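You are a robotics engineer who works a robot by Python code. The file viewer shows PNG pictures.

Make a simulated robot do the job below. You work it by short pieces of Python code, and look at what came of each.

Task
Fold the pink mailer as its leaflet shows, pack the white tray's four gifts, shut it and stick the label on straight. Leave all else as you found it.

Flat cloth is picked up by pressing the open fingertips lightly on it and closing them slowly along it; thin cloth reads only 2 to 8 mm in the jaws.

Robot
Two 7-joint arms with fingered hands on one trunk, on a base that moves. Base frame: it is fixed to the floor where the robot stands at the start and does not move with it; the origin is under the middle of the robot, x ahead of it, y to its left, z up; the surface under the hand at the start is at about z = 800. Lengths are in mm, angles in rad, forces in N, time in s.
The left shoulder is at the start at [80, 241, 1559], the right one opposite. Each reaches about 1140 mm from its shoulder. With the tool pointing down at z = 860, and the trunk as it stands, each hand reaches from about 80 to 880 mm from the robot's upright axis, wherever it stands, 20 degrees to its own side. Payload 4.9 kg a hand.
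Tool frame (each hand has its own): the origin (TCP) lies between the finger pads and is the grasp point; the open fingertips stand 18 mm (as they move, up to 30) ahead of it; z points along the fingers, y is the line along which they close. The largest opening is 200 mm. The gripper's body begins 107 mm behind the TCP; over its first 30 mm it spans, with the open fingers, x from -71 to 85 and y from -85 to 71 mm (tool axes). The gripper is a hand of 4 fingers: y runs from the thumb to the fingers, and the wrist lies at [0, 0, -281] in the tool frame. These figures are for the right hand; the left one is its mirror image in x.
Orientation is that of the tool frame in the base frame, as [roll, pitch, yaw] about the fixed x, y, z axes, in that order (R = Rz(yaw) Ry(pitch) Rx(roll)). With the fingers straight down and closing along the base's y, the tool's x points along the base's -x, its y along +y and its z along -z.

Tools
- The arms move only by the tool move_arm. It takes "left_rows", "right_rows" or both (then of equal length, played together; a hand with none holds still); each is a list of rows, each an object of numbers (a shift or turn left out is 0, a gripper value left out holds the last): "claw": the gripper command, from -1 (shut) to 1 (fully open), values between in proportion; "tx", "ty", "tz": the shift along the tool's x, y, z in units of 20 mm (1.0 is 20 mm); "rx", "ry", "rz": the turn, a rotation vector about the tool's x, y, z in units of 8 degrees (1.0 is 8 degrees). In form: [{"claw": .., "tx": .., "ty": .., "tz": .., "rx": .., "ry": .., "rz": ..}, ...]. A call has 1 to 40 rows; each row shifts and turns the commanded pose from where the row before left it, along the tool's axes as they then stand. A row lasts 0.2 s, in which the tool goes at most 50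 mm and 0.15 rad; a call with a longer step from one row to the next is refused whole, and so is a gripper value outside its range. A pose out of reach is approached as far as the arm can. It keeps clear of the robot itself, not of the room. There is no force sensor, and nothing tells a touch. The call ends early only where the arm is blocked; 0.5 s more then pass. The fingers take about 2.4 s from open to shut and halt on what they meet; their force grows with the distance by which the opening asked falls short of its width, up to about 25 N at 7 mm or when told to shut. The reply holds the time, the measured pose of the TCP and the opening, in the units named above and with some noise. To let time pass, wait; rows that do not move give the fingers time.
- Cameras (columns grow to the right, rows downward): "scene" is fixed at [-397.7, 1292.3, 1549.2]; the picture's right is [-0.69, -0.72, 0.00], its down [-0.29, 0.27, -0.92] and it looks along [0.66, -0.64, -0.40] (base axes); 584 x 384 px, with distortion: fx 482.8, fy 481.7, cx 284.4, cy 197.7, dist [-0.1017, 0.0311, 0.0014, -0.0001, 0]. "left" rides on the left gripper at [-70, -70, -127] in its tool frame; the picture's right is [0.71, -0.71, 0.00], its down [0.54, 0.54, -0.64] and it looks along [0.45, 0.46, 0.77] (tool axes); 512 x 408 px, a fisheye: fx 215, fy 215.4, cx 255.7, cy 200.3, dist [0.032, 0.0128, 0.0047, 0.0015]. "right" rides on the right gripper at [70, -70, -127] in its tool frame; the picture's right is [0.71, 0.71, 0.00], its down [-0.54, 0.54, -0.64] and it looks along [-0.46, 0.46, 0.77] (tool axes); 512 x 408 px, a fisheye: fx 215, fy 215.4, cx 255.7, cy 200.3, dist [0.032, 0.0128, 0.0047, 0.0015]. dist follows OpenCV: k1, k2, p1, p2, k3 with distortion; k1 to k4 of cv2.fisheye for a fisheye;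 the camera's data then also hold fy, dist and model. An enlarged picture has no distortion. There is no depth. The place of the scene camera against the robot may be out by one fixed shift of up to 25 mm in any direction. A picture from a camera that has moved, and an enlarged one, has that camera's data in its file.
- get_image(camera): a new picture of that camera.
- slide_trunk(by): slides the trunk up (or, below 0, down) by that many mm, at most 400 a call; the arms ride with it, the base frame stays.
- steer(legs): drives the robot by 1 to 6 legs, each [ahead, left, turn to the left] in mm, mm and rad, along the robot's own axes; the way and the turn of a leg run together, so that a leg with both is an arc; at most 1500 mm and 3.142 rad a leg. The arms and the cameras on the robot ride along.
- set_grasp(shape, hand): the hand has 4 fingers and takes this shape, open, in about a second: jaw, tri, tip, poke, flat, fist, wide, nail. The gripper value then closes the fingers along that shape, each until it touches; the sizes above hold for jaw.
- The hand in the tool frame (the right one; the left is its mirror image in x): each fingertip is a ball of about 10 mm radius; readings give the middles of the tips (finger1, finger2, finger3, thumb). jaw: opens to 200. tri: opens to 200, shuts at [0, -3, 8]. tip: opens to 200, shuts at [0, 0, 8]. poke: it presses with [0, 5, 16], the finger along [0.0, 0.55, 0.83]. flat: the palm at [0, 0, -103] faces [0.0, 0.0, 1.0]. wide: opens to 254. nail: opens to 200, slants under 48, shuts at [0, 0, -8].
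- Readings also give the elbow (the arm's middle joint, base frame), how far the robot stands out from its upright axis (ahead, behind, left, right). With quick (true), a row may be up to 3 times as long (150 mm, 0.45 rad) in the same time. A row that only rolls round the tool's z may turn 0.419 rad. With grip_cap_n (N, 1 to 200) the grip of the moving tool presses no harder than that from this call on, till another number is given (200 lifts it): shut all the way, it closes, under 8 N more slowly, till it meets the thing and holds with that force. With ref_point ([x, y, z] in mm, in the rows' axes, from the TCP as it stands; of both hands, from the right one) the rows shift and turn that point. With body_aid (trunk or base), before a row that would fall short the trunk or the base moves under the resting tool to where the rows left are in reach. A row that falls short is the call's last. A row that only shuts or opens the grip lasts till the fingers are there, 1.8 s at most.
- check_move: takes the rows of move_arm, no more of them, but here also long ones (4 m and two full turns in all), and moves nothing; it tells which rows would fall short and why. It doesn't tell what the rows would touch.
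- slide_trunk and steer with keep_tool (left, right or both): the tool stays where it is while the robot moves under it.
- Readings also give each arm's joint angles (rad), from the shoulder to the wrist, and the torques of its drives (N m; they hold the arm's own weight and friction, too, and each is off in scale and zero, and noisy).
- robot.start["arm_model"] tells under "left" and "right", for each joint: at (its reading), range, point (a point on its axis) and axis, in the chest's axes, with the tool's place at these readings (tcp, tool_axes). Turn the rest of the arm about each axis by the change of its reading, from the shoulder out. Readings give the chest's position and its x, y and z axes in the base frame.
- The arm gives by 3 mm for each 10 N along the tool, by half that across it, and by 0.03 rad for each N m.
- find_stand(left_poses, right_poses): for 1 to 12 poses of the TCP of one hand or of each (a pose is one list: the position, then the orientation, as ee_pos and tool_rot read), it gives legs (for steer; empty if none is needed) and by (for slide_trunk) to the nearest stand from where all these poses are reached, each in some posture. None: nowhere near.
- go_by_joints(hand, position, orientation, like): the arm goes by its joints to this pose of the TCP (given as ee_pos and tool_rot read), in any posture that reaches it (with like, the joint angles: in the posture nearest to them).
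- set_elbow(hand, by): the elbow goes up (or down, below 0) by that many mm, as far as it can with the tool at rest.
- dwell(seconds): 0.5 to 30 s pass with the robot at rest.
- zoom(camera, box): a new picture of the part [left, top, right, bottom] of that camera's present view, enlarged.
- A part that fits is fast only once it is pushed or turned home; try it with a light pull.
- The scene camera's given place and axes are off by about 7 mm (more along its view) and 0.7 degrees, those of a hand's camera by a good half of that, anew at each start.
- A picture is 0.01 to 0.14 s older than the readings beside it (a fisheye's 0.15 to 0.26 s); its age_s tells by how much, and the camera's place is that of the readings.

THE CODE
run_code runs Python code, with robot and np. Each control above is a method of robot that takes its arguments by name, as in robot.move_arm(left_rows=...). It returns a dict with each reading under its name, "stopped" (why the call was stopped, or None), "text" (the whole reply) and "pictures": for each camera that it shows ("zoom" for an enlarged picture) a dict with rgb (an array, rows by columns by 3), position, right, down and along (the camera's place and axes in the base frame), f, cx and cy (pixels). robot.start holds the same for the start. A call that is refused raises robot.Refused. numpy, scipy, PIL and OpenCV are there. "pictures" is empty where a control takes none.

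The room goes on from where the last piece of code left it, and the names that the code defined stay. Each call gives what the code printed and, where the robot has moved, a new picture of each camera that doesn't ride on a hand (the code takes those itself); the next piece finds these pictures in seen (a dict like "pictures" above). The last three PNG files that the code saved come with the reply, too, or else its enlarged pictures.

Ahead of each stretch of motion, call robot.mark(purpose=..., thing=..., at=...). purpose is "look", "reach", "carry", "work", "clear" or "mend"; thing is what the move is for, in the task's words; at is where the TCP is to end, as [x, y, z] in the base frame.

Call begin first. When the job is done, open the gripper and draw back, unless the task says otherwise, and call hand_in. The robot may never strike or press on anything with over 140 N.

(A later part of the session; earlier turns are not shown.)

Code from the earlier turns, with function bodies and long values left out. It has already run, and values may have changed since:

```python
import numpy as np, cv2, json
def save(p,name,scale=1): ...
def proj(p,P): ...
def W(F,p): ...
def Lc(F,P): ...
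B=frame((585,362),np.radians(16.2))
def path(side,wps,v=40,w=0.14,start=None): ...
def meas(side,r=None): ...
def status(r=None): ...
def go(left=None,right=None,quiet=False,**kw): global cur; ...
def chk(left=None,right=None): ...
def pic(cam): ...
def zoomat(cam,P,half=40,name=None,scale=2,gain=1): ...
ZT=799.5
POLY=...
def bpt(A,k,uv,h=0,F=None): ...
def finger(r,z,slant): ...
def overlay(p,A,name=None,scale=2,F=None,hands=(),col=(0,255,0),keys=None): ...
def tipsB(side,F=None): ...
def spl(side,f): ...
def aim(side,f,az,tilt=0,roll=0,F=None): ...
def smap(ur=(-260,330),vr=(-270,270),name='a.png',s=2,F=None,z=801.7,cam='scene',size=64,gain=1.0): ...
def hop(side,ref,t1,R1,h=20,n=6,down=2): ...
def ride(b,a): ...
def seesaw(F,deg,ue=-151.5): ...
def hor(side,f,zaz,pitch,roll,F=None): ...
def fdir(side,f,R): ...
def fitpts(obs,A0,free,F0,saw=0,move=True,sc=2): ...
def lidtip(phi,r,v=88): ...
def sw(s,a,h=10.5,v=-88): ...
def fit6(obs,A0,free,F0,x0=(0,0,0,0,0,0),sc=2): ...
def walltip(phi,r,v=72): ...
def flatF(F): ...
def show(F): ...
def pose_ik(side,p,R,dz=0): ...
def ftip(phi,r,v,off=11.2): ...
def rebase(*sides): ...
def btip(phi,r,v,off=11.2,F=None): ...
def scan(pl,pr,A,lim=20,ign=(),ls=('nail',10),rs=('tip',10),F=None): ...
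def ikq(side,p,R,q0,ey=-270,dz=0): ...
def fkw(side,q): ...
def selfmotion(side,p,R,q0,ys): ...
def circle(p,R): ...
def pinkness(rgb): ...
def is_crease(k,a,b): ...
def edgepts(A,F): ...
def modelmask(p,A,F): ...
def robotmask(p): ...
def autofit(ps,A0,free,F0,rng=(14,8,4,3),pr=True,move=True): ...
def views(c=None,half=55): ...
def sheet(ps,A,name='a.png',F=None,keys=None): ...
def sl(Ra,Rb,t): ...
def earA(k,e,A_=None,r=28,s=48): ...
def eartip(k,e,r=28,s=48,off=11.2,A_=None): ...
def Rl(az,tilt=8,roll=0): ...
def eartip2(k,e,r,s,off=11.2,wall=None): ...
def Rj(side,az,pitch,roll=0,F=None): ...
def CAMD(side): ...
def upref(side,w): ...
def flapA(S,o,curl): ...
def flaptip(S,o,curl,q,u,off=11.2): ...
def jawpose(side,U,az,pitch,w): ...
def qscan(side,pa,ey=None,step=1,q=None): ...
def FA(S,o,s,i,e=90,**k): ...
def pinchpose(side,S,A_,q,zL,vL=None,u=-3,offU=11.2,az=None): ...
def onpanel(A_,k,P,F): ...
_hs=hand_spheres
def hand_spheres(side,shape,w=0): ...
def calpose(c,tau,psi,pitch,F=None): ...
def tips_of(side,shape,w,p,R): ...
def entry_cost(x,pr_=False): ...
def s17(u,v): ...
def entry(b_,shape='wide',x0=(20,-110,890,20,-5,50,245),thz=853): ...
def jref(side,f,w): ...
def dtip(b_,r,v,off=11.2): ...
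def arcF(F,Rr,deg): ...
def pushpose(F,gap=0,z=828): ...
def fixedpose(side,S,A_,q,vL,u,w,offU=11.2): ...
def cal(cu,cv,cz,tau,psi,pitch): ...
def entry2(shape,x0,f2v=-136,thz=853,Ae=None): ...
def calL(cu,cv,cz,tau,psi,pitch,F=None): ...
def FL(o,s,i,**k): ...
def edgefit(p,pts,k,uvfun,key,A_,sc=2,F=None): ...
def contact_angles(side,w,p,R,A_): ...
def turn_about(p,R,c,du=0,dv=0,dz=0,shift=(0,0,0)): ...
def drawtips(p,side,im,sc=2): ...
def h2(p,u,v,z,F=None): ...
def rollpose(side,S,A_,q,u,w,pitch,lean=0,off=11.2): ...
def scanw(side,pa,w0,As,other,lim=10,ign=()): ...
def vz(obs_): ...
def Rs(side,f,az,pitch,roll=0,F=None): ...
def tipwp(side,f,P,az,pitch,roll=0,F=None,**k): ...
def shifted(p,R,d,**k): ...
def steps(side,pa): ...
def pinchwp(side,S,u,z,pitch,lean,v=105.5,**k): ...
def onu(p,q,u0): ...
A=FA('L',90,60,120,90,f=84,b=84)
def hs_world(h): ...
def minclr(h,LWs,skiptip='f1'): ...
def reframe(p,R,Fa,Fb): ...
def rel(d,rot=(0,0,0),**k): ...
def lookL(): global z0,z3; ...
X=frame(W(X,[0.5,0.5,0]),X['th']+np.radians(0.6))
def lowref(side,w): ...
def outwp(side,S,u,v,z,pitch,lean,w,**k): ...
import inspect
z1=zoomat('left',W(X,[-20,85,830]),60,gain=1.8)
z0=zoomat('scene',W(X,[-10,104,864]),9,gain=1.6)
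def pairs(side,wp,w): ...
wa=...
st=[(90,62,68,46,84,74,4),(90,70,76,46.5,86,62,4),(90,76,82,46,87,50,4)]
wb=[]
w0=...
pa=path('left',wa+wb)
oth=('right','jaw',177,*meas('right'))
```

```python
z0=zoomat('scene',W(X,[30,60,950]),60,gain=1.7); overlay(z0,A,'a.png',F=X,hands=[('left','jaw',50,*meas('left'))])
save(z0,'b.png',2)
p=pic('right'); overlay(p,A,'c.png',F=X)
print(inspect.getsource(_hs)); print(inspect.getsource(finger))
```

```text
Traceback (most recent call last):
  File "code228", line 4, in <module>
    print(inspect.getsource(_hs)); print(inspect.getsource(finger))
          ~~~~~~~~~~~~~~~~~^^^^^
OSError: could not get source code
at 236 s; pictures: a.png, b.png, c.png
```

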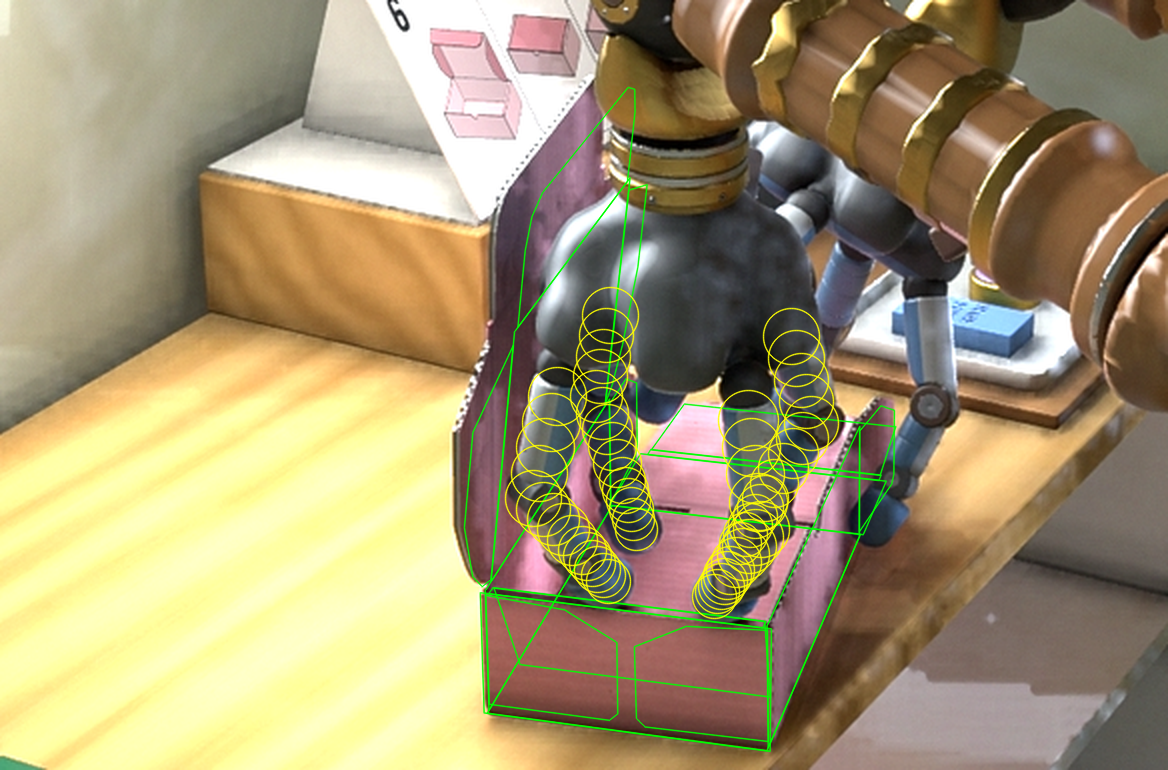

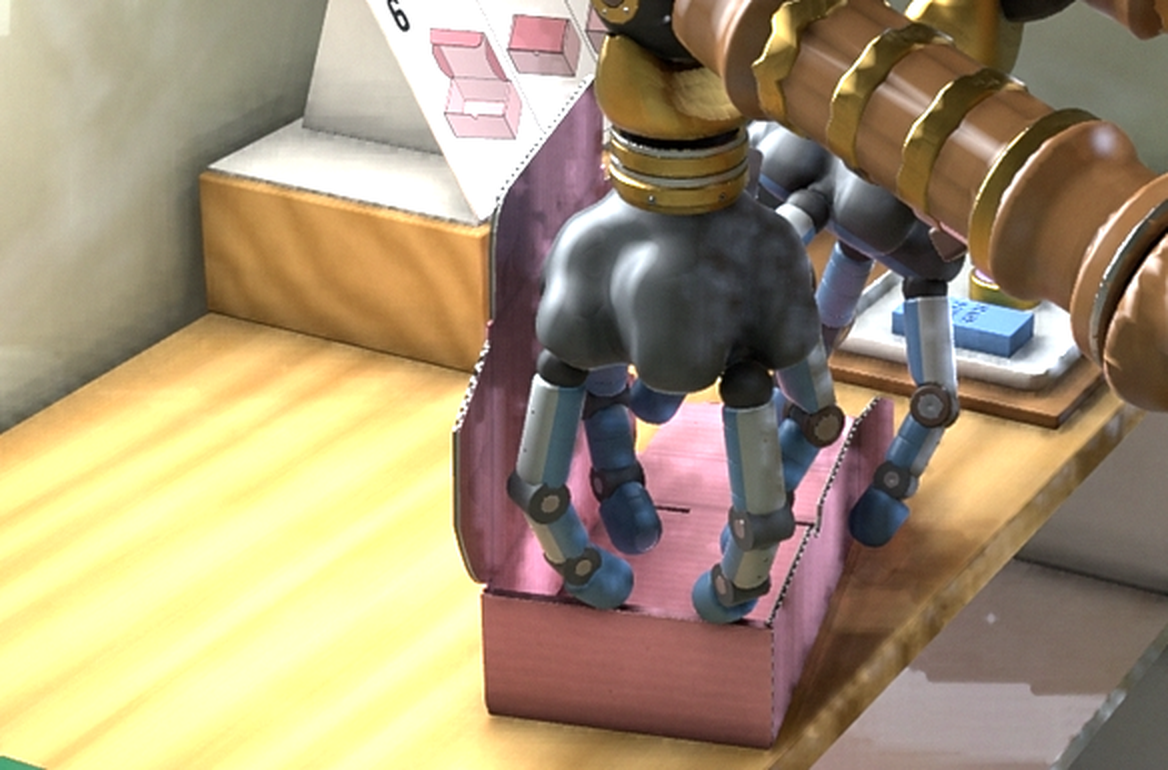

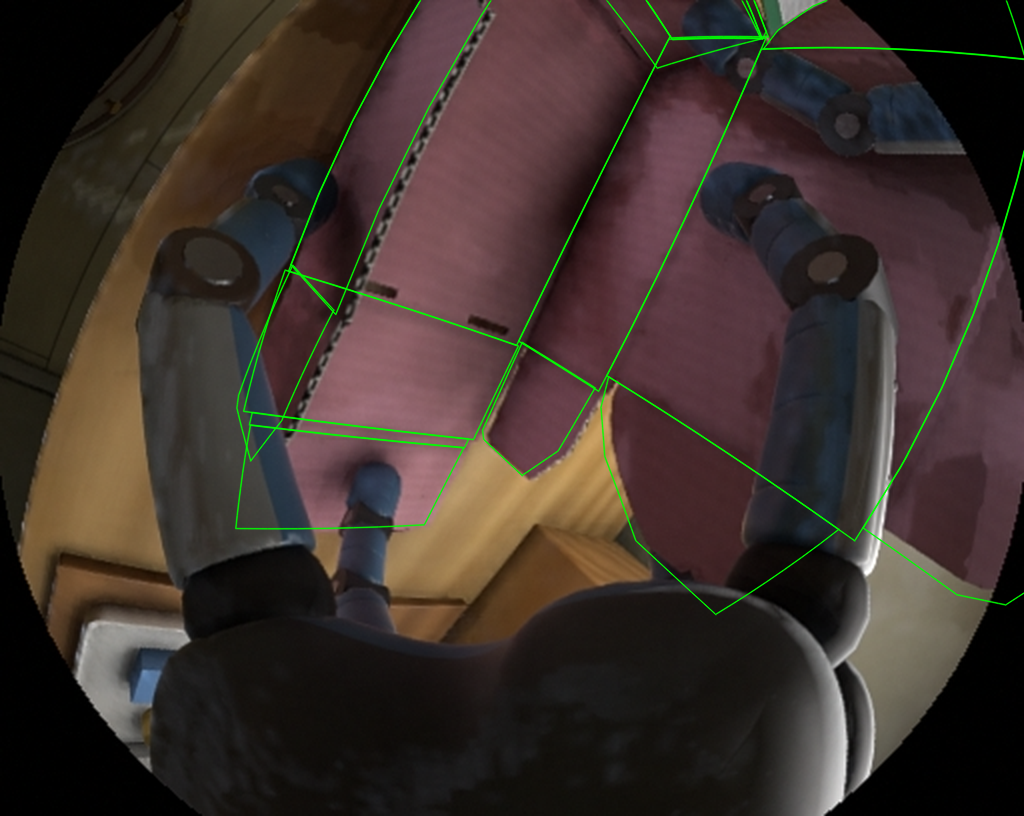

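```python
A.update(lid=1.5,f=90.5)
wa=[outwp('left','L',-14,104,83,87,1,50,n=2,g=50),
    outwp('left','L',-9,138,83,81,2,84,n=3,g=84,g0=50),
    outwp('left','L',-6,145,58,78,2,84,n=2,g=84),
    outwp('left','L',-6,130,52,81,2,80,n=2,g=80,g0=84)]
st=[(90,62,68,46,84,74,2),(90,70,76,46.5,86,62,2),(90,76,82,46,87,50,2)]
wb=[]; w0=80
for o,s,i,q,pt,w,ln in st:
    wb.append(dict(rollpose('left','L',FA('L',o,s,i,88),q,-6,w,pt,ln),n=2,g=w,g0=w0)); w0=w
for wp in wa+wb: print(wp['g'],pairs('left',wp,wp['g']))
pa=path('left',wa+wb)
scanw('left',pa,50,dict(A,sL=70,iL=76),oth,lim=8); print(chk(pa,None))
```

```text
50 {'f1': [10.7, 54.6, 86.0], 'f2': [10.7, 104.0, 83.4], 'f3': [-38.7, 104.0, 82.6], 'th': [-38.8, 54.6, 85.2]}
84 {'f1': [27.3, 65.4, 95.8], 'f2': [27.7, 138.0, 84.3], 'f3': [-45.7, 138.0, 81.7], 'th': [-46.1, 65.4, 93.2]}
84 {'f1': [30.2, 73.1, 74.6], 'f2': [30.7, 145.0, 59.3], 'f3': [-42.7, 145.0, 56.7], 'th': [-43.3, 73.1, 72.0]}
80 {'f1': [28.9, 60.2, 64.3], 'f2': [29.3, 130.0, 53.2], 'f3': [-41.3, 130.0, 50.8], 'th': [-41.7, 60.2, 61.8]}
74 {'f1': [27.2, 60.7, 47.6], 'f2': [27.5, 126.8, 40.6], 'f3': [-39.0, 126.8, 38.3], 'th': [-39.2, 60.7, 45.3]}
62 {'f1': [23.0, 67.5, 35.3], 'f2': [23.1, 125.3, 31.3], 'f3': [-34.8, 125.3, 29.3], 'th': [-35.0, 67.5, 33.3]}
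50 {'f1': [18.7, 75.0, 28.4], 'f2': [18.8, 124.4, 25.8], 'f3': [-30.6, 124.4, 24.1], 'th': [-30.7, 75.0, 26.7]}
0 50 [(-5.4, 'l:f3.tip', 'iL'), (-5.4, 'l:f3.tip', 'sL'), (-1.7, 'l:f3.tip', 'oL'), (1.6, 'l:f3.tip', 'eFL'), (2.7, 'l:palm', 't')]
1 50 [(2.6, 'l:palm', 't'), (4.9, 'l:f3.tip', 'iL'), (4.9, 'l:f3.tip', 'sL'), (7.6, 'l:f3.tip', 'oL')]
2 61 [(2.4, 'l:palm', 't')]
3 73 [(4.7, 'l:palm', 't'), (6.6, 'l:f1.prox', 'lid'), (7.4, 'l:f2.prox', 'dL')]
4 84 [(3.1, 'l:f1.prox', 'lid'), (6.0, 'l:palm', 't')]
5 84 [(1.9, 'l:f1.prox', 'lid')]
6 84 [(0.8, 'l:f1.prox', 'lid')]
7 82 [(1.2, 'l:f1.prox', 'lid'), (5.5, 'l:palm', 'dL'), (5.7, 'l:palm', 't')]
8 80 [(1.7, 'l:f1.prox', 'lid'), (1.7, 'l:palm', 'dL'), (2.1, 'l:palm', 't')]
9 77 [(-1.3, 'l:palm', 'dL'), (1.7, 'l:palm', 'lid'), (1.9, 'l:palm', 't'), (6.4, 'l:th.mid', 'f')]
10 74 [(-2.1, 'l:palm', 'dL'), (0.1, 'l:palm', 'lid'), (3.5, 'l:palm', 't'), (3.9, 'l:th.mid', 'f'), (7.0, 'l:f2.tip', 'oL'), (32.8, 'cam', 'f1.prox')]
11 68 [(-1.9, 'l:palm', 'dL'), (-0.1, 'l:palm', 'lid'), (3.0, 'l:th.mid', 'f'), (5.6, 'l:th.tip', 'iL'), (5.8, 'l:palm', 't'), (6.2, 'l:f3.tip', 'oL')]
12 62 [(-1.7, 'l:palm', 'dL'), (-0.5, 'l:th.tip', 'iL'), (-0.3, 'l:palm', 'lid'), (1.8, 'l:th.mid', 'f'), (5.5, 'l:f2.tip', 'oL'), (23.1, 'cam', 'f1.mid')]
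13 56 [(-5.5, 'l:th.tip', 'iL'), (-1.6, 'l:palm', 'dL'), (-0.1, 'l:palm', 'lid'), (0.9, 'l:th.mid', 'f'), (5.0, 'l:f3.tip', 'oL'), (21.4, 'cam', 'f1.mid')]
14 50 [(-10.4, 'l:th.tip', 'iL'), (-1.5, 'l:palm', 'dL'), (0.2, 'l:palm', 'lid'), (0.6, 'l:th.mid', 'f'), (4.6, 'l:f2.tip', 'oL'), (7.8, 'l:f2.tip', 'eBL')]
every row is in reach
left fingertips at the last pose, as now bent (base frame): [[507.0, 440.0, 829.0], [483.0, 479.0, 827.0], [442.0, 455.0, 825.0], [465.0, 416.0, 826.0]]
None
at 236 s; pictures: scene
```

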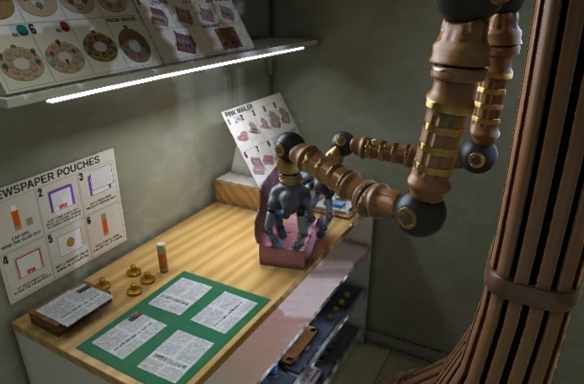

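```python
robot.mark(purpose='mend',thing='pink mailer: left inner wall, roll it down again',at=[float(x) for x in pa[-1][0]])
go(pa,None,quiet=True); status(); A.update(sL=74,iL=82); lookL()
z1=zoomat('left',W(X,[-6,95,830]),60,gain=1.8); overlay(z1,A,'b.png',F=X,keys=['iL','sL','oL','base','f','b'])
```

```text
t 239.1 stopped: None
left B [-82.9 113.4 835.2] err [ 2.6 -1.5  1.5] [ 0.1 -0.7 -0.1] w 47.5 tips [[-38.1, 1.4, 10.1], [-0.1, 36.4, 8.7], [30.4, -0.7, 7.7], [-0.9, -37.3, 8.7]] 
    q [1.155, -0.112, -1.285, 1.71, -0.077, -1.614, 1.159] tq [-0.62, -0.8, 0.31, 10.99, 0.01, 0.03, 0.37] elbow [-513.  179. 1110.]
right B [-14.1 -86.5 867.9] err [ 2.4 -3.6  4.3] [-0.6 -0.6  0.3] w 176.2 tips [[98.2, -0.5, 8.6], [0.7, 97.3, 8.2], [-99.6, 1.1, 7.6], [0.4, -97.6, 7.8]] 
    q [-0.122, -0.082, 0.049, 1.71, 0.524, -1.218, -0.073] tq [-1.99, 6.8, -1.63, 9.91, 0.39, -0.89, 0.49] elbow [-532. -253. 1110.]
[[  21.7  -23.   906.9]
 [ 100.8 -136.   899.5]
 [   9.  -198.   815.6]
 [ -70.8  -82.7  824. ]]
[[ 24.2  71.5 827.8]
 [ 22.2 123.1 826.4]
 [-25.6 118.6 825.4]
 [-29.5  70.6 826.8]]
['time: 239.1']
at 239 s; pictures: scene, c.png, a.png, b.png
```

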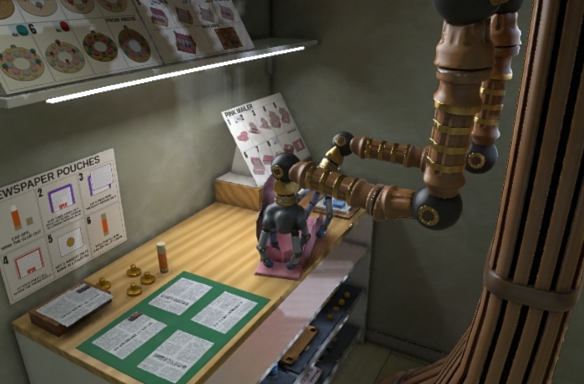

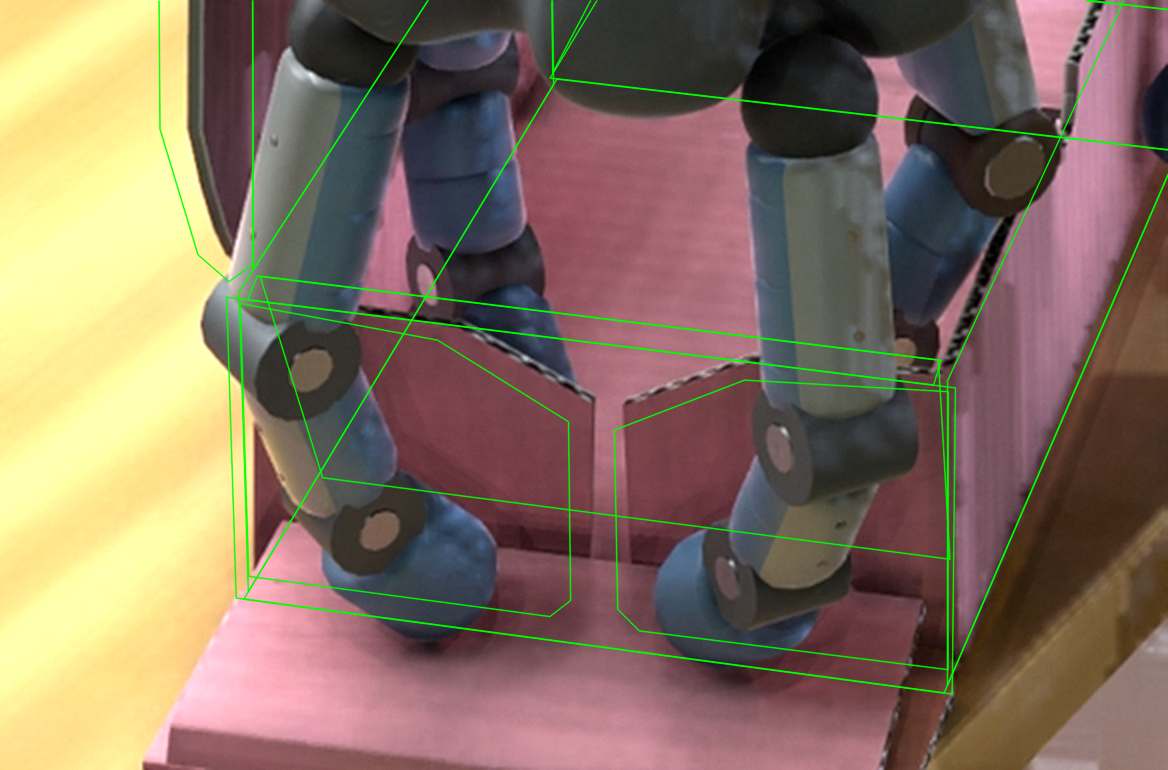

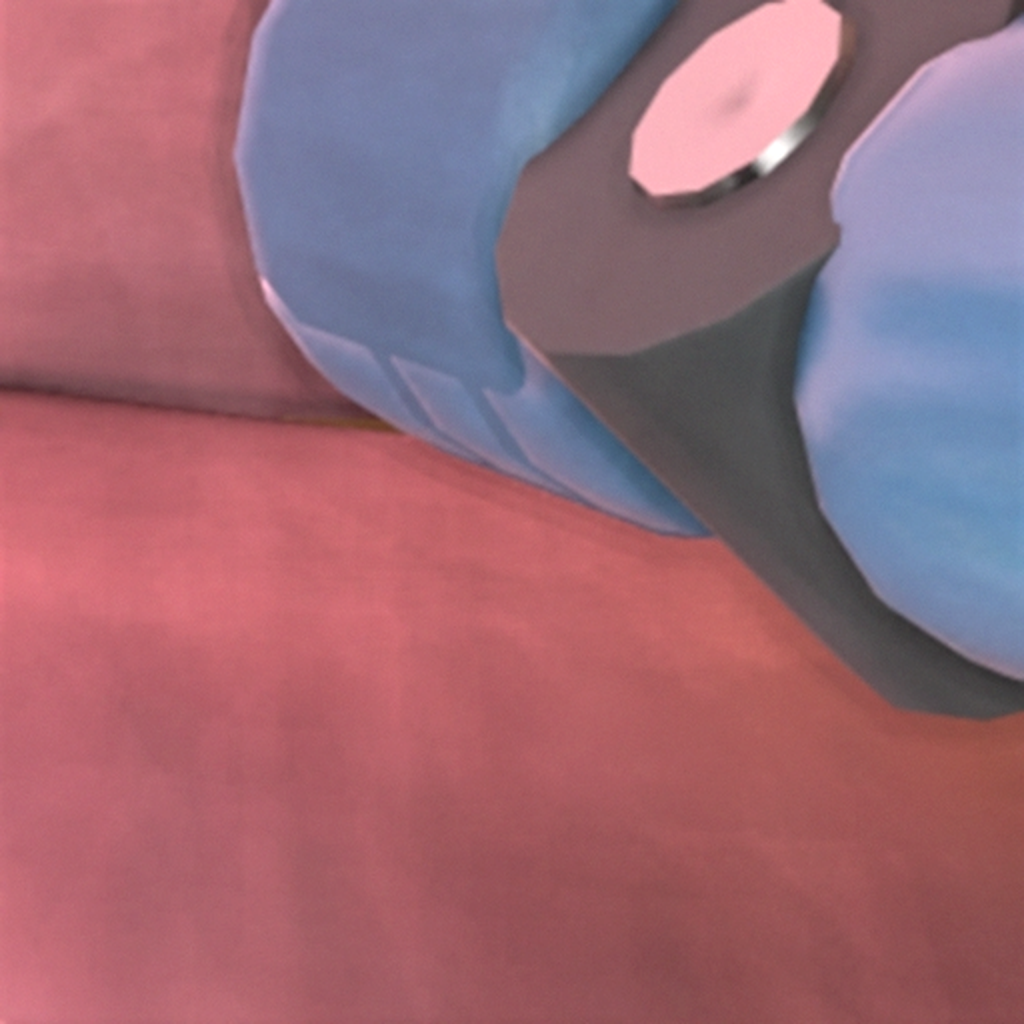

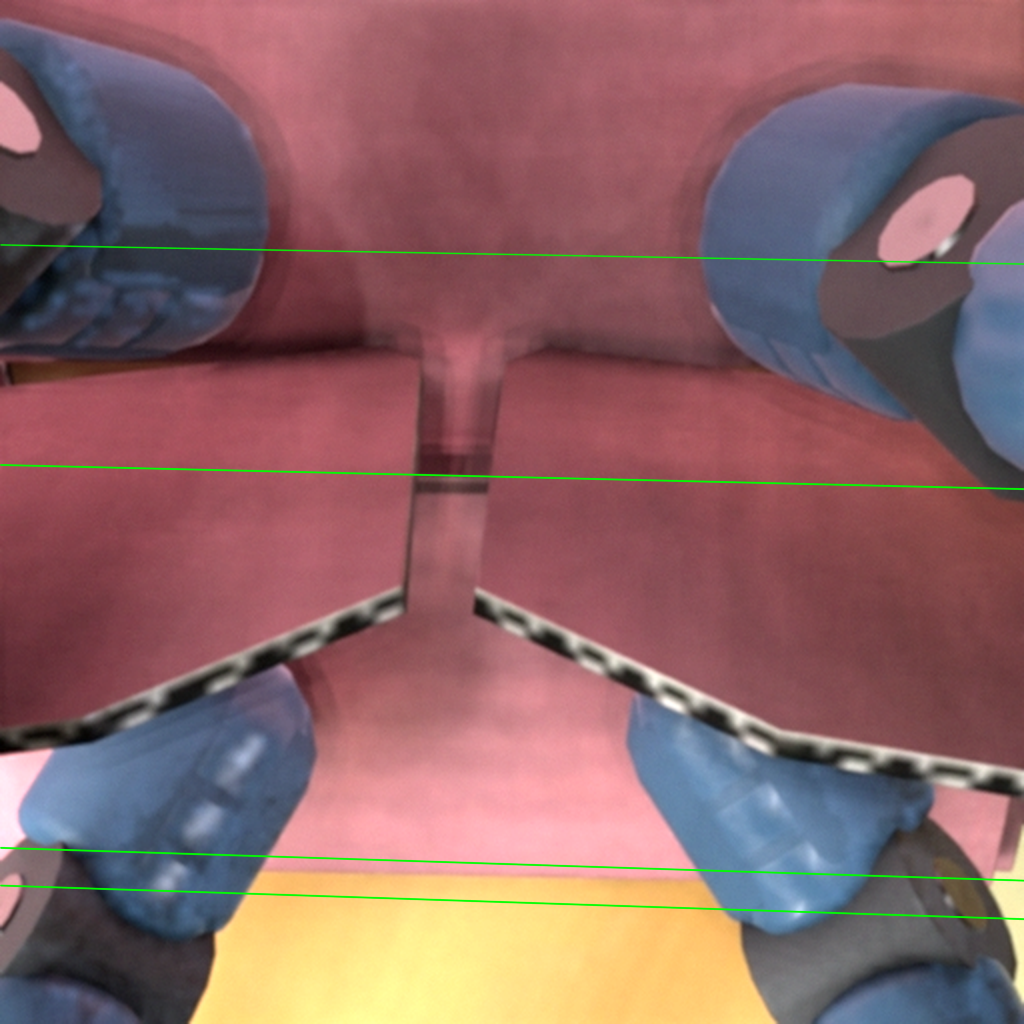

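```python
A.update(oL=5,sL=85,iL=85,eFL=93,eBL=93)
z0=zoomat('scene',W(X,[0,110,830]),36,gain=1.5); overlay(z0,A,'a.png',F=X); save(z0,'b.png',2)
pr_=pic('right'); overlay(pr_,A,'c.png',F=X)
print(POLY)
```

```text
{'base': [(-66.5, -108.7), (-66.5, 108.7), (66.5, 108.7), (66.5, -108.7)], 'f': [(-66.5, -106), (-66.5, 106), (-129.5, 106), (-129.5, -106)], 'b': [(66.5, -106), (66.5, 106), (129.7, 106), (129.7, -106)], 'eBL': [(69.5, 105.5), (69.5, 163.5), (73.5, 167.5), (111, 167.5), (124.5, 143), (127, 105.5)], 'eBR': [(69.5, -105.5), (69.5, -163.5), (73.5, -167.5), (111, -167.5), (124.5, -143), (127, -105.5)], 'eFL': [(-69.5, 105.5), (-69.5, 163.5), (-73.5, 167.5), (-111, 167.5), (-124.5, 143), (-127, 105.5)], 'eFR': [(-69.5, -105.5), (-69.5, -163.5), (-73.5, -167.5), (-111, -167.5), (-124.5, -143), (-127, -105.5)], 'lid': [(129.7, -97.5), (129.7, 97.5), (257.7, 97.5), (257.7, -97.5)], 'dL': [(131, 97.5), (135, 112), (150, 130), (186, 151), (233, 151), (251, 97.5)], 'dR': [(131, -97.5), (135, -112), (150, -130), (186, -151), (233, -151), (251, -97.5)], 't': [(257.7, -92.5), (257.7, 92.5), (295, 92.5), (309, 86.5), (315, 72), (315, -72), (309, -86.5), (295, -92.5)], 'oL': [(-68, 108.7), (68, 108.7), (68, 172), (-68, 172)], 'sL': [(-64, 172), (64, 172), (64, 178.3), (-64, 178.3)], 'iL': [(-63.5, 178.3), (63.5, 178.3), (60.5, 239.3), (-60.5, 239.3)], 'oR': [(-68, -108.7), (68, -108.7), (68, -172), (-68, -172)], 'sR': [(-64, -172), (64, -172), (64, -178.3), (-64, -178.3)], 'iR': [(-63.5, -178.3), (63.5, -178.3), (60.5, -239.3), (-60.5, -239.3)]}
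at 239 s; pictures: a.png, b.png, c.png
```

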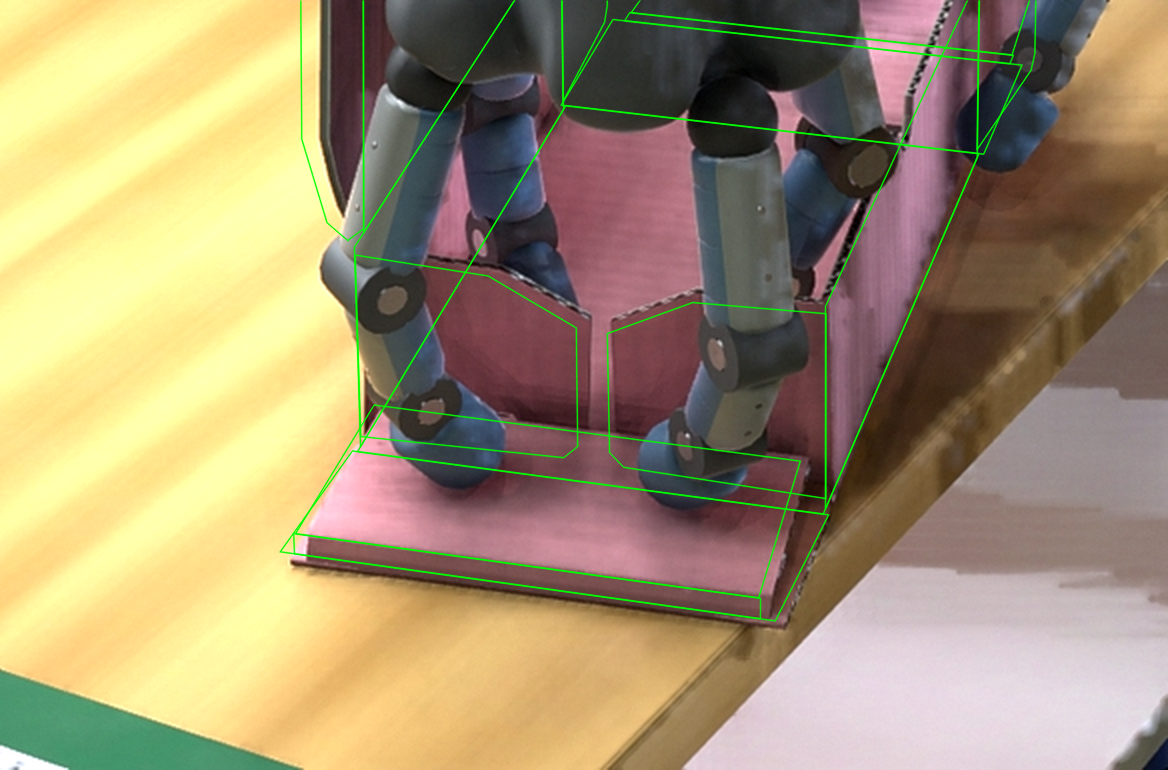

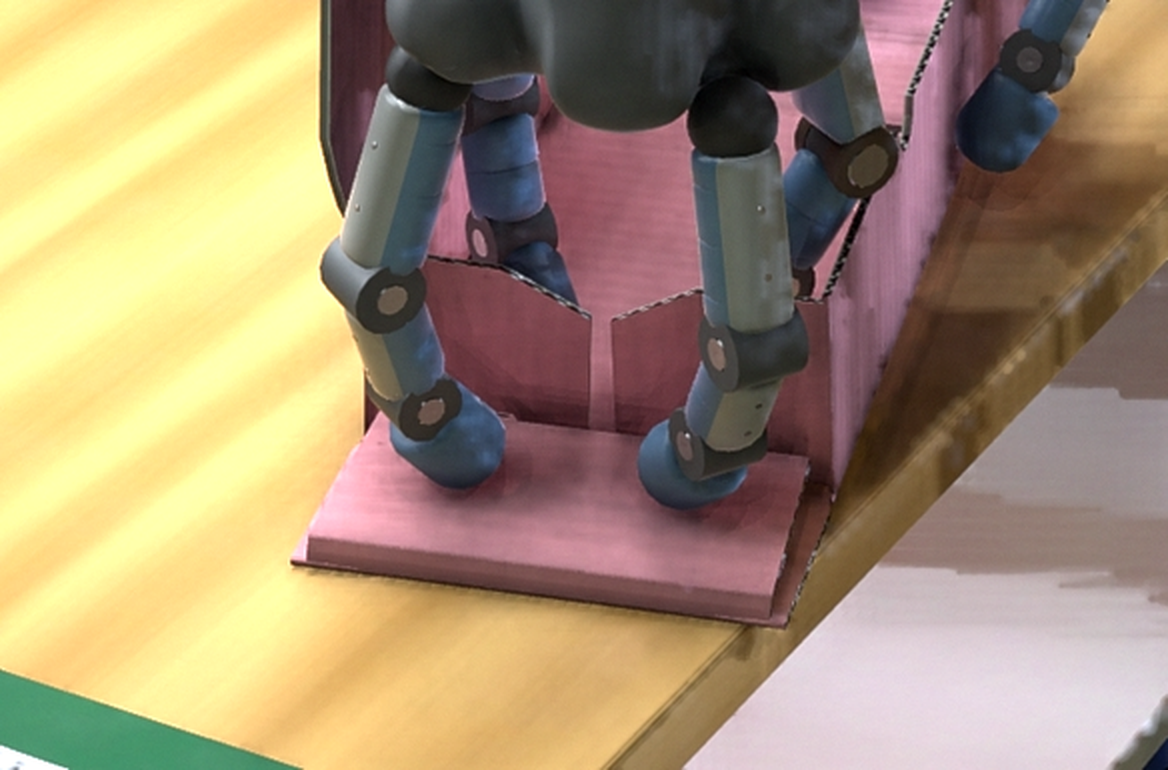

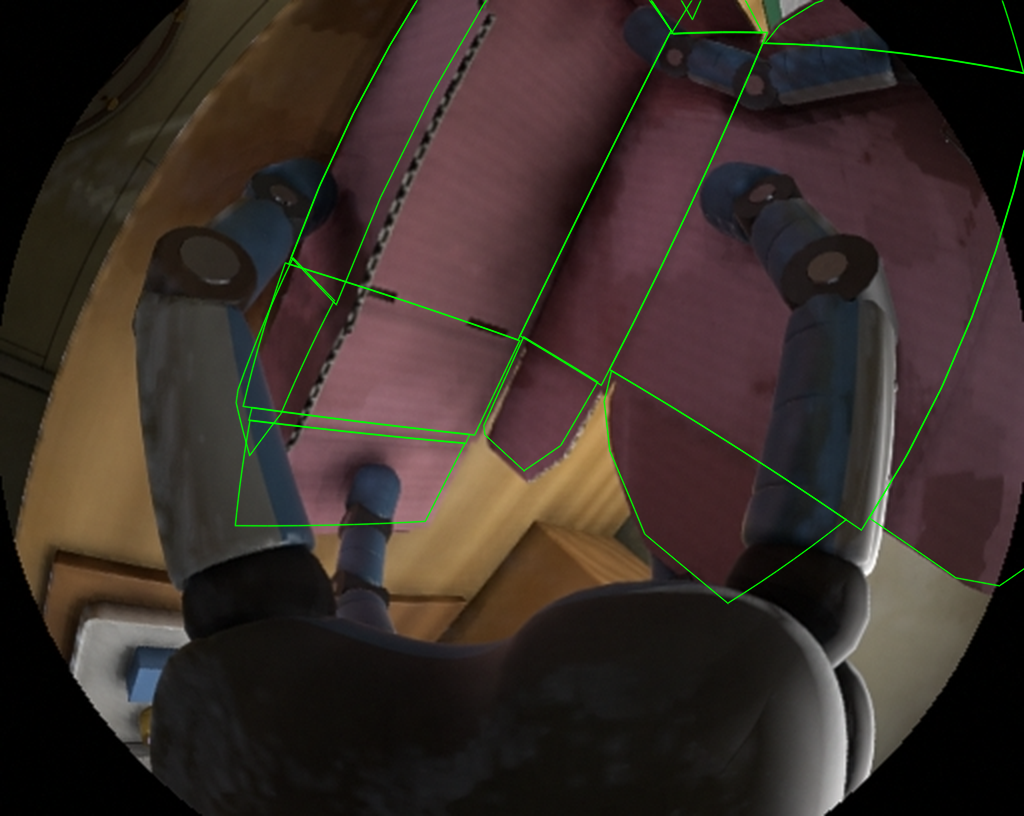

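```python
obs=[(z0,(291,562),'oL',(68,172)),(z0,(788,624),'oL',(-68,172)),(z0,(308,537),'iL',(63.5,178.3,-1.15)),(z0,(772,595),'iL',(-63.5,178.3,-1.15)),
     (z0,(808,458),'iL',(-60.5,239.3,-1.15)),(z0,(828,300),'f',(-129.5,106,-1.15)),(z0,(833,497),'base',(-66.5,108.7,0)),(z0,(591,317),'eBL',(111,167.5,0)),(z0,(612,320),'eFL',(-111,167.5,0))]
A1,X1,_=fitpts(obs,A,['oL','sL','iL','eFL','eBL','f','b'],X)
print(Lc(B,X['o']),Lc(B,X1['o']),np.degrees(X1['th']-B['th']))
overlay(z0,A1,'a.png',F=X1)
pl=pic('left'); overlay(pl,A1,'b.png',F=X1)
print(tipsB('left',X1))
```

```text
shift [ 3.3 -4.2  1.4] saw 0.0 {'oL': 0.1, 'sL': 108.5, 'iL': 65.6, 'eFL': 97.7, 'eBL': 98.5, 'f': 92.4, 'b': 92.3} res [0.6 0.5 0.5 0.5 0.  1.6 1.5 0.  0.6]
[-53.9193409   19.78101258   0.        ] [-50.66775638  15.61772934   0.        ] 16.200783324137255
[[ 23.9  75.8 827.8]
 [ 23.2 127.4 826.4]
 [-24.7 124.1 825.4]
 [-29.8  76.2 826.8]]
at 239 s; pictures: a.png, b.png
```

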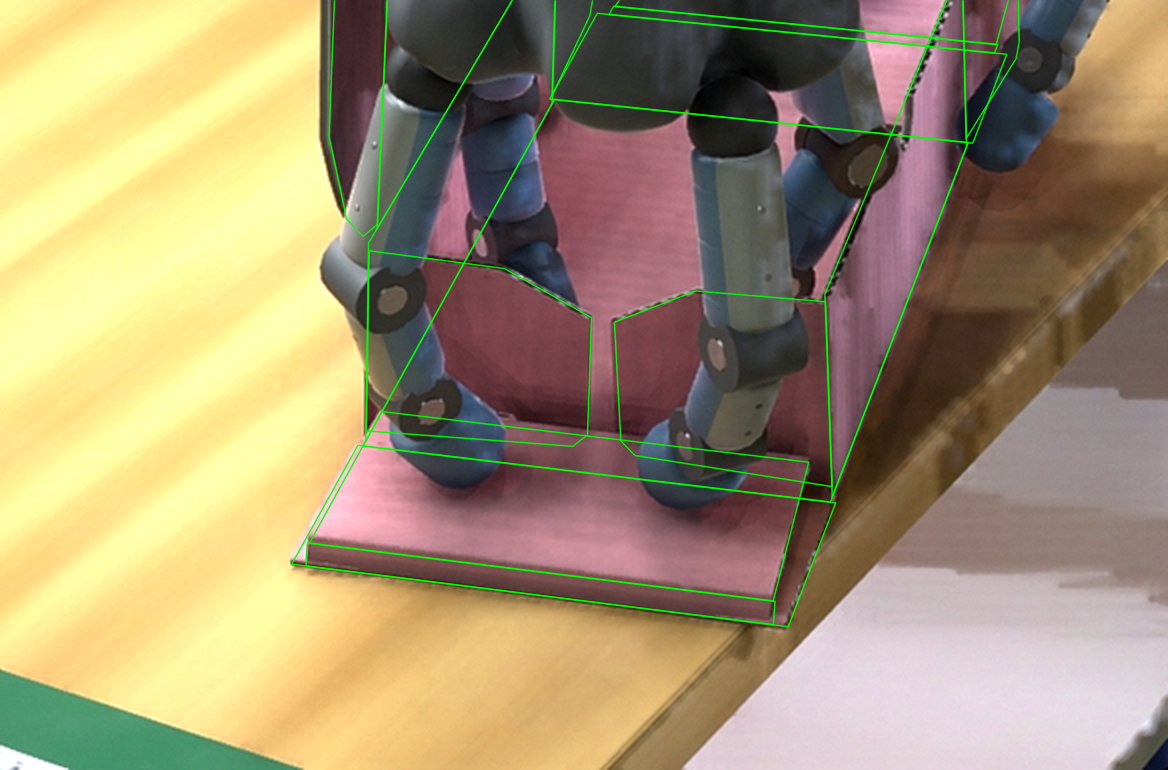

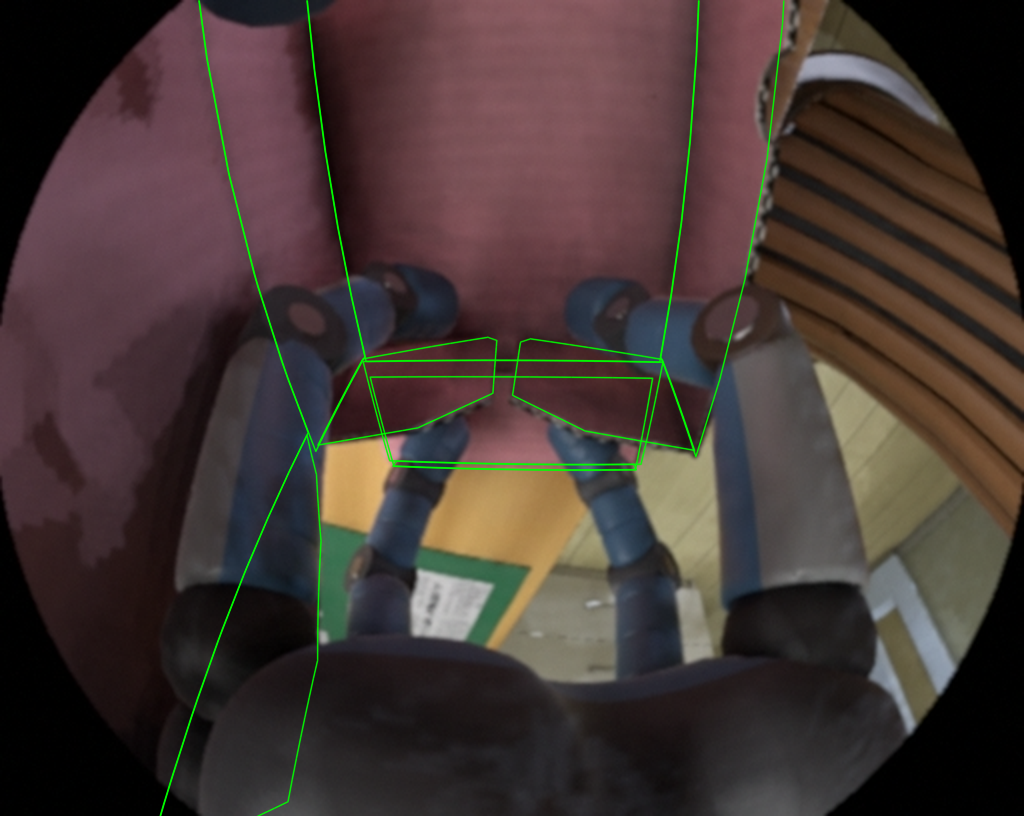

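```python
X=X1; A.update(A1); A.update(f=91,b=91)
wa=[outwp('left','L',-4,129,62,86,2,50,n=2,g=50),
    outwp('left','L',-5,142,94,79,2,54,n=2,g=54),
    outwp('left','L',-5,176,88,62,1,70,n=3,g=70,g0=54),
    outwp('left','L',-4,194,46,46,0,80,n=3,g=80,g0=70)]
for wp in wa: print(wp['g'],pairs('left',wp,wp['g']))
pa=path('left',wa); print(steps('left',pa))
oth=('right','jaw',177,*meas('right'))
scanw('left',pa,50,FA('L',40,54,52,78),oth,lim=8); print(chk(pa,None))
```

```text
50 {'f1': [20.6, 79.6, 66.3], 'f2': [20.7, 129.0, 62.9], 'f3': [-28.7, 129.0, 61.1], 'th': [-28.9, 79.6, 64.6]}
54 {'f1': [20.8, 90.6, 104.9], 'f2': [21.1, 142.0, 94.9], 'f3': [-31.1, 142.0, 93.1], 'th': [-31.5, 90.6, 103.1]}
70 {'f1': [26.3, 119.8, 118.4], 'f2': [26.8, 176.0, 88.6], 'f3': [-36.8, 176.0, 87.4], 'th': [-37.3, 119.8, 117.3]}
80 {'f1': [31.4, 143.1, 95.1], 'f2': [31.4, 194.0, 46.0], 'f3': [-39.4, 194.0, 46.0], 'th': [-39.4, 143.1, 95.1]}
[(19, np.float64(0.8)), (19, np.float64(0.8)), (19, np.float64(3.5)), (19, np.float64(3.5)), (11, np.float64(5.7)), (11, np.float64(5.7)), (12, np.float64(5.7)), (13, np.float64(5.3)), (14, np.float64(5.3)), (14, np.float64(5.3))]
0 50 [(-11.0, 'l:f2.dist', 'iL'), (-6.3, 'l:palm', 'dL'), (-2.4, 'l:palm', 'lid'), (-1.2, 'l:palm', 't'), (2.3, 'l:f2.tip', 'eBL'), (4.7, 'l:f3.tip', 'eFL')]
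1 50 [(-11.0, 'l:f3.dist', 'iL'), (-4.0, 'l:palm', 't'), (-1.5, 'l:palm', 'lid'), (1.4, 'l:palm', 'dL'), (4.7, 'l:f3.tip', 'eFL'), (5.4, 'l:f2.tip', 'eBL')]
2 54 [(1.2, 'l:palm', 't'), (1.3, 'l:f3.tip', 'iL'), (2.7, 'l:f1.prox', 'lid')]
3 54 [(2.5, 'l:f1.prox', 'lid'), (7.8, 'l:f1.prox', 't')]
4 59 [(0.7, 'l:f1.prox', 'lid'), (2.2, 'l:f1.prox', 'dL'), (7.5, 'l:f1.prox', 't')]
5 65 [(-1.0, 'l:f1.prox', 'dL'), (2.2, 'l:f1.prox', 'lid')]
6 70 [(-2.4, 'l:f1.prox', 'dL')]
7 73 [(-3.9, 'l:f1.prox', 'dL')]
8 77 [(-5.0, 'l:f1.prox', 'dL')]
9 80 [(2.5, 'l:f1.mid', 'dL')]
every row is in reach
left fingertips at the last pose, as now bent (base frame): [[472.0, 501.0, 888.0], [456.0, 538.0, 847.0], [408.0, 505.0, 851.0], [429.0, 474.0, 887.0]]
None
at 239 s; pictures: scene
```

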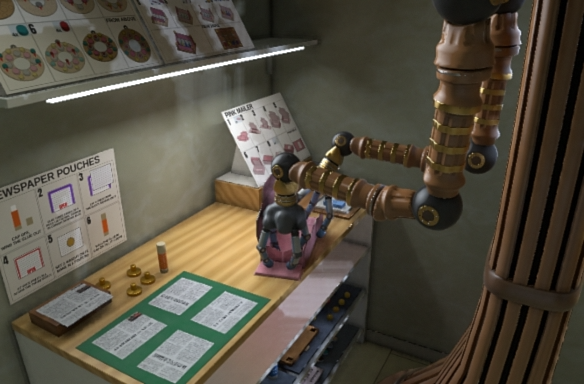

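```python
wa=[outwp('left','L',-6,129,62,86,2,50,n=2,g=50),
    outwp('left','L',-9,142,94,79,2,54,n=2,g=54),
    outwp('left','L',-13,176,88,62,2,70,n=3,g=70,g0=54),
    outwp('left','L',-13,194,46,46,1,80,n=3,g=80,g0=70)]
pa=path('left',wa)
robot.mark(purpose='mend',thing='pink mailer: left side flap, get round to its outer side',at=[float(x) for x in pa[-1][0]])
go(pa,None); A.update(oL=38,sL=54,iL=52,eFL=78,eBL=78)
z0=zoomat('scene',W(X,[0,120,850]),40,gain=1.5); overlay(z0,A,'a.png',F=X)
pl=pic('left'); overlay(pl,A,'b.png',F=X); print(tipsB('left'),tipsB('right'))
```

```text
t 242.5 stopped: None
left B [-109.3  178.   875.6] err [ 3.  -1.1 -0.2] [ 0.2 -0.6  0.1] w 78.9 tips [[-48.6, -0.9, 7.9], [0.0, 49.2, 9.4], [49.2, -0.1, 8.6], [-0.3, -50.0, 8.0]] 
    q [1.365, -0.248, -0.798, 1.747, 0.574, -1.756, 0.55] tq [-1.09, 0.17, -1.06, 11.87, 1.39, -0.44, 0.33] elbow [-521.  142. 1121.]
right B [-14.5 -86.1 867.4] err [ 2.  -3.2  3.8] [-1.2 -0.7  0.2] w 176.7 tips [[98.2, -0.5, 8.6], [0.6, 98.7, 7.6], [-98.1, -0.2, 7.9], [0.4, -97.6, 7.8]] 
    q [-0.124, -0.082, 0.047, 1.709, 0.515, -1.216, -0.072] tq [-1.59, 7.39, -1.72, 9.81, 0.66, -0.93, 0.57] elbow [-532. -251. 1110.]
[[ 22.2 141.7 895.2]
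 [ 24.6 190.8 845.7]
 [-45.  191.2 844.3]
 [-46.6 141.  893.5]] [[  19.   -17.8  905.6]
 [  96.3 -133.4  900. ]
 [   1.  -191.4  815.8]
 [ -75.1  -75.9  823.4]]
at 242 s; pictures: scene, a.png, b.png
```

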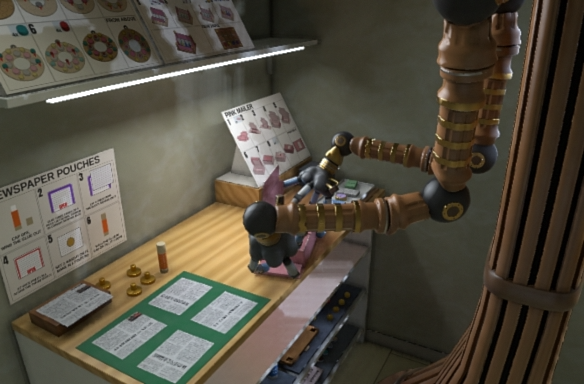

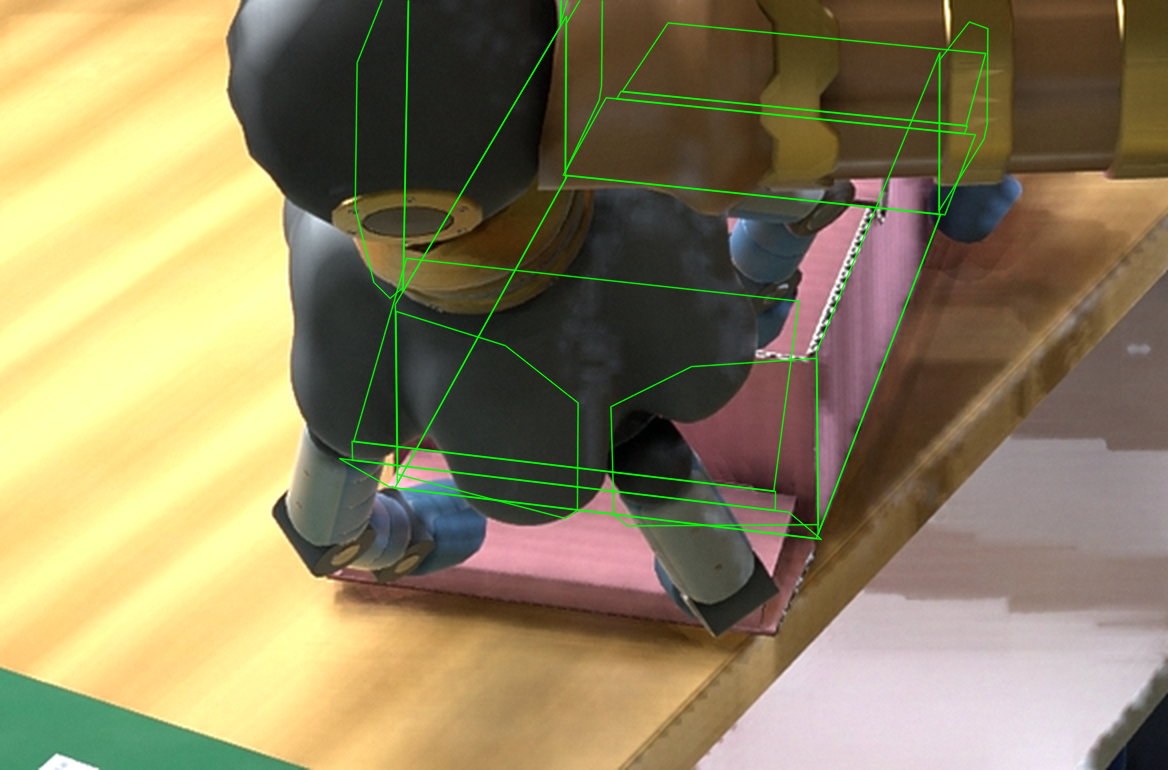

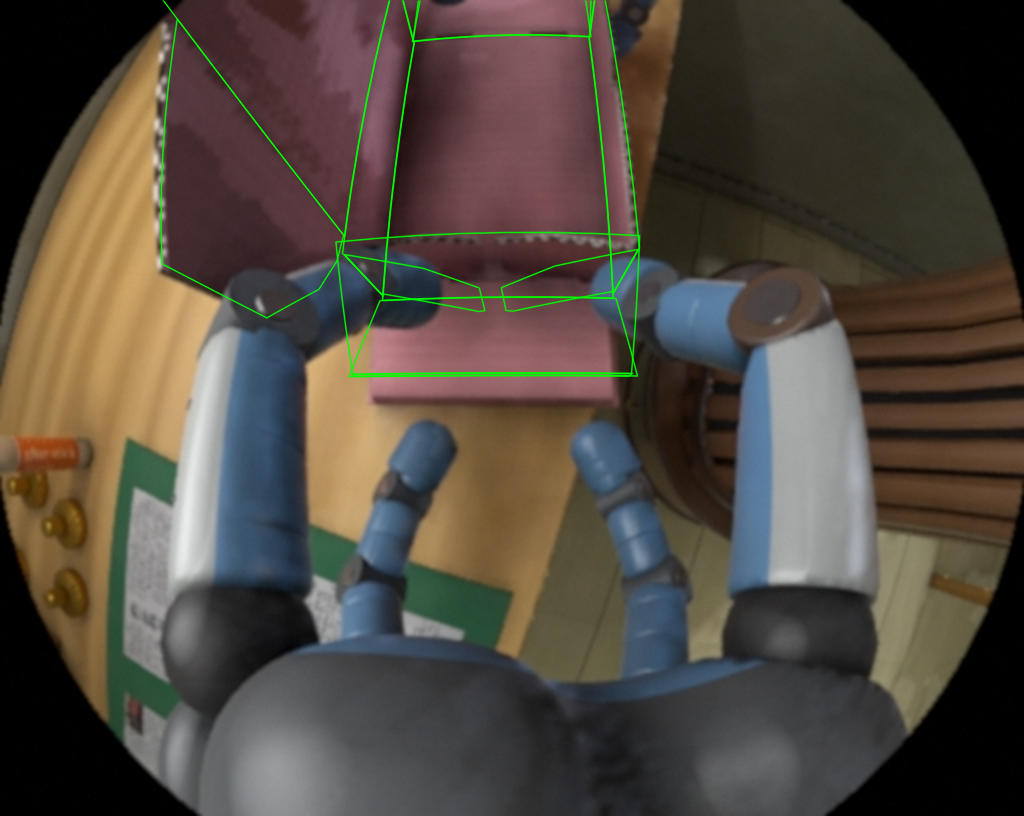

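```python
z1=zoomat('left',W(X,[0,120,820]),75,'a.png',gain=1.6)
z2=zoomat('scene',W(X,[-55,135,815]),16,'b.png',gain=1.5)
z3=zoomat('left',W(X,[0,105,825]),30,'c.png',gain=2)
```

```text
at 242 s; pictures: a.png, b.png, c.png
```

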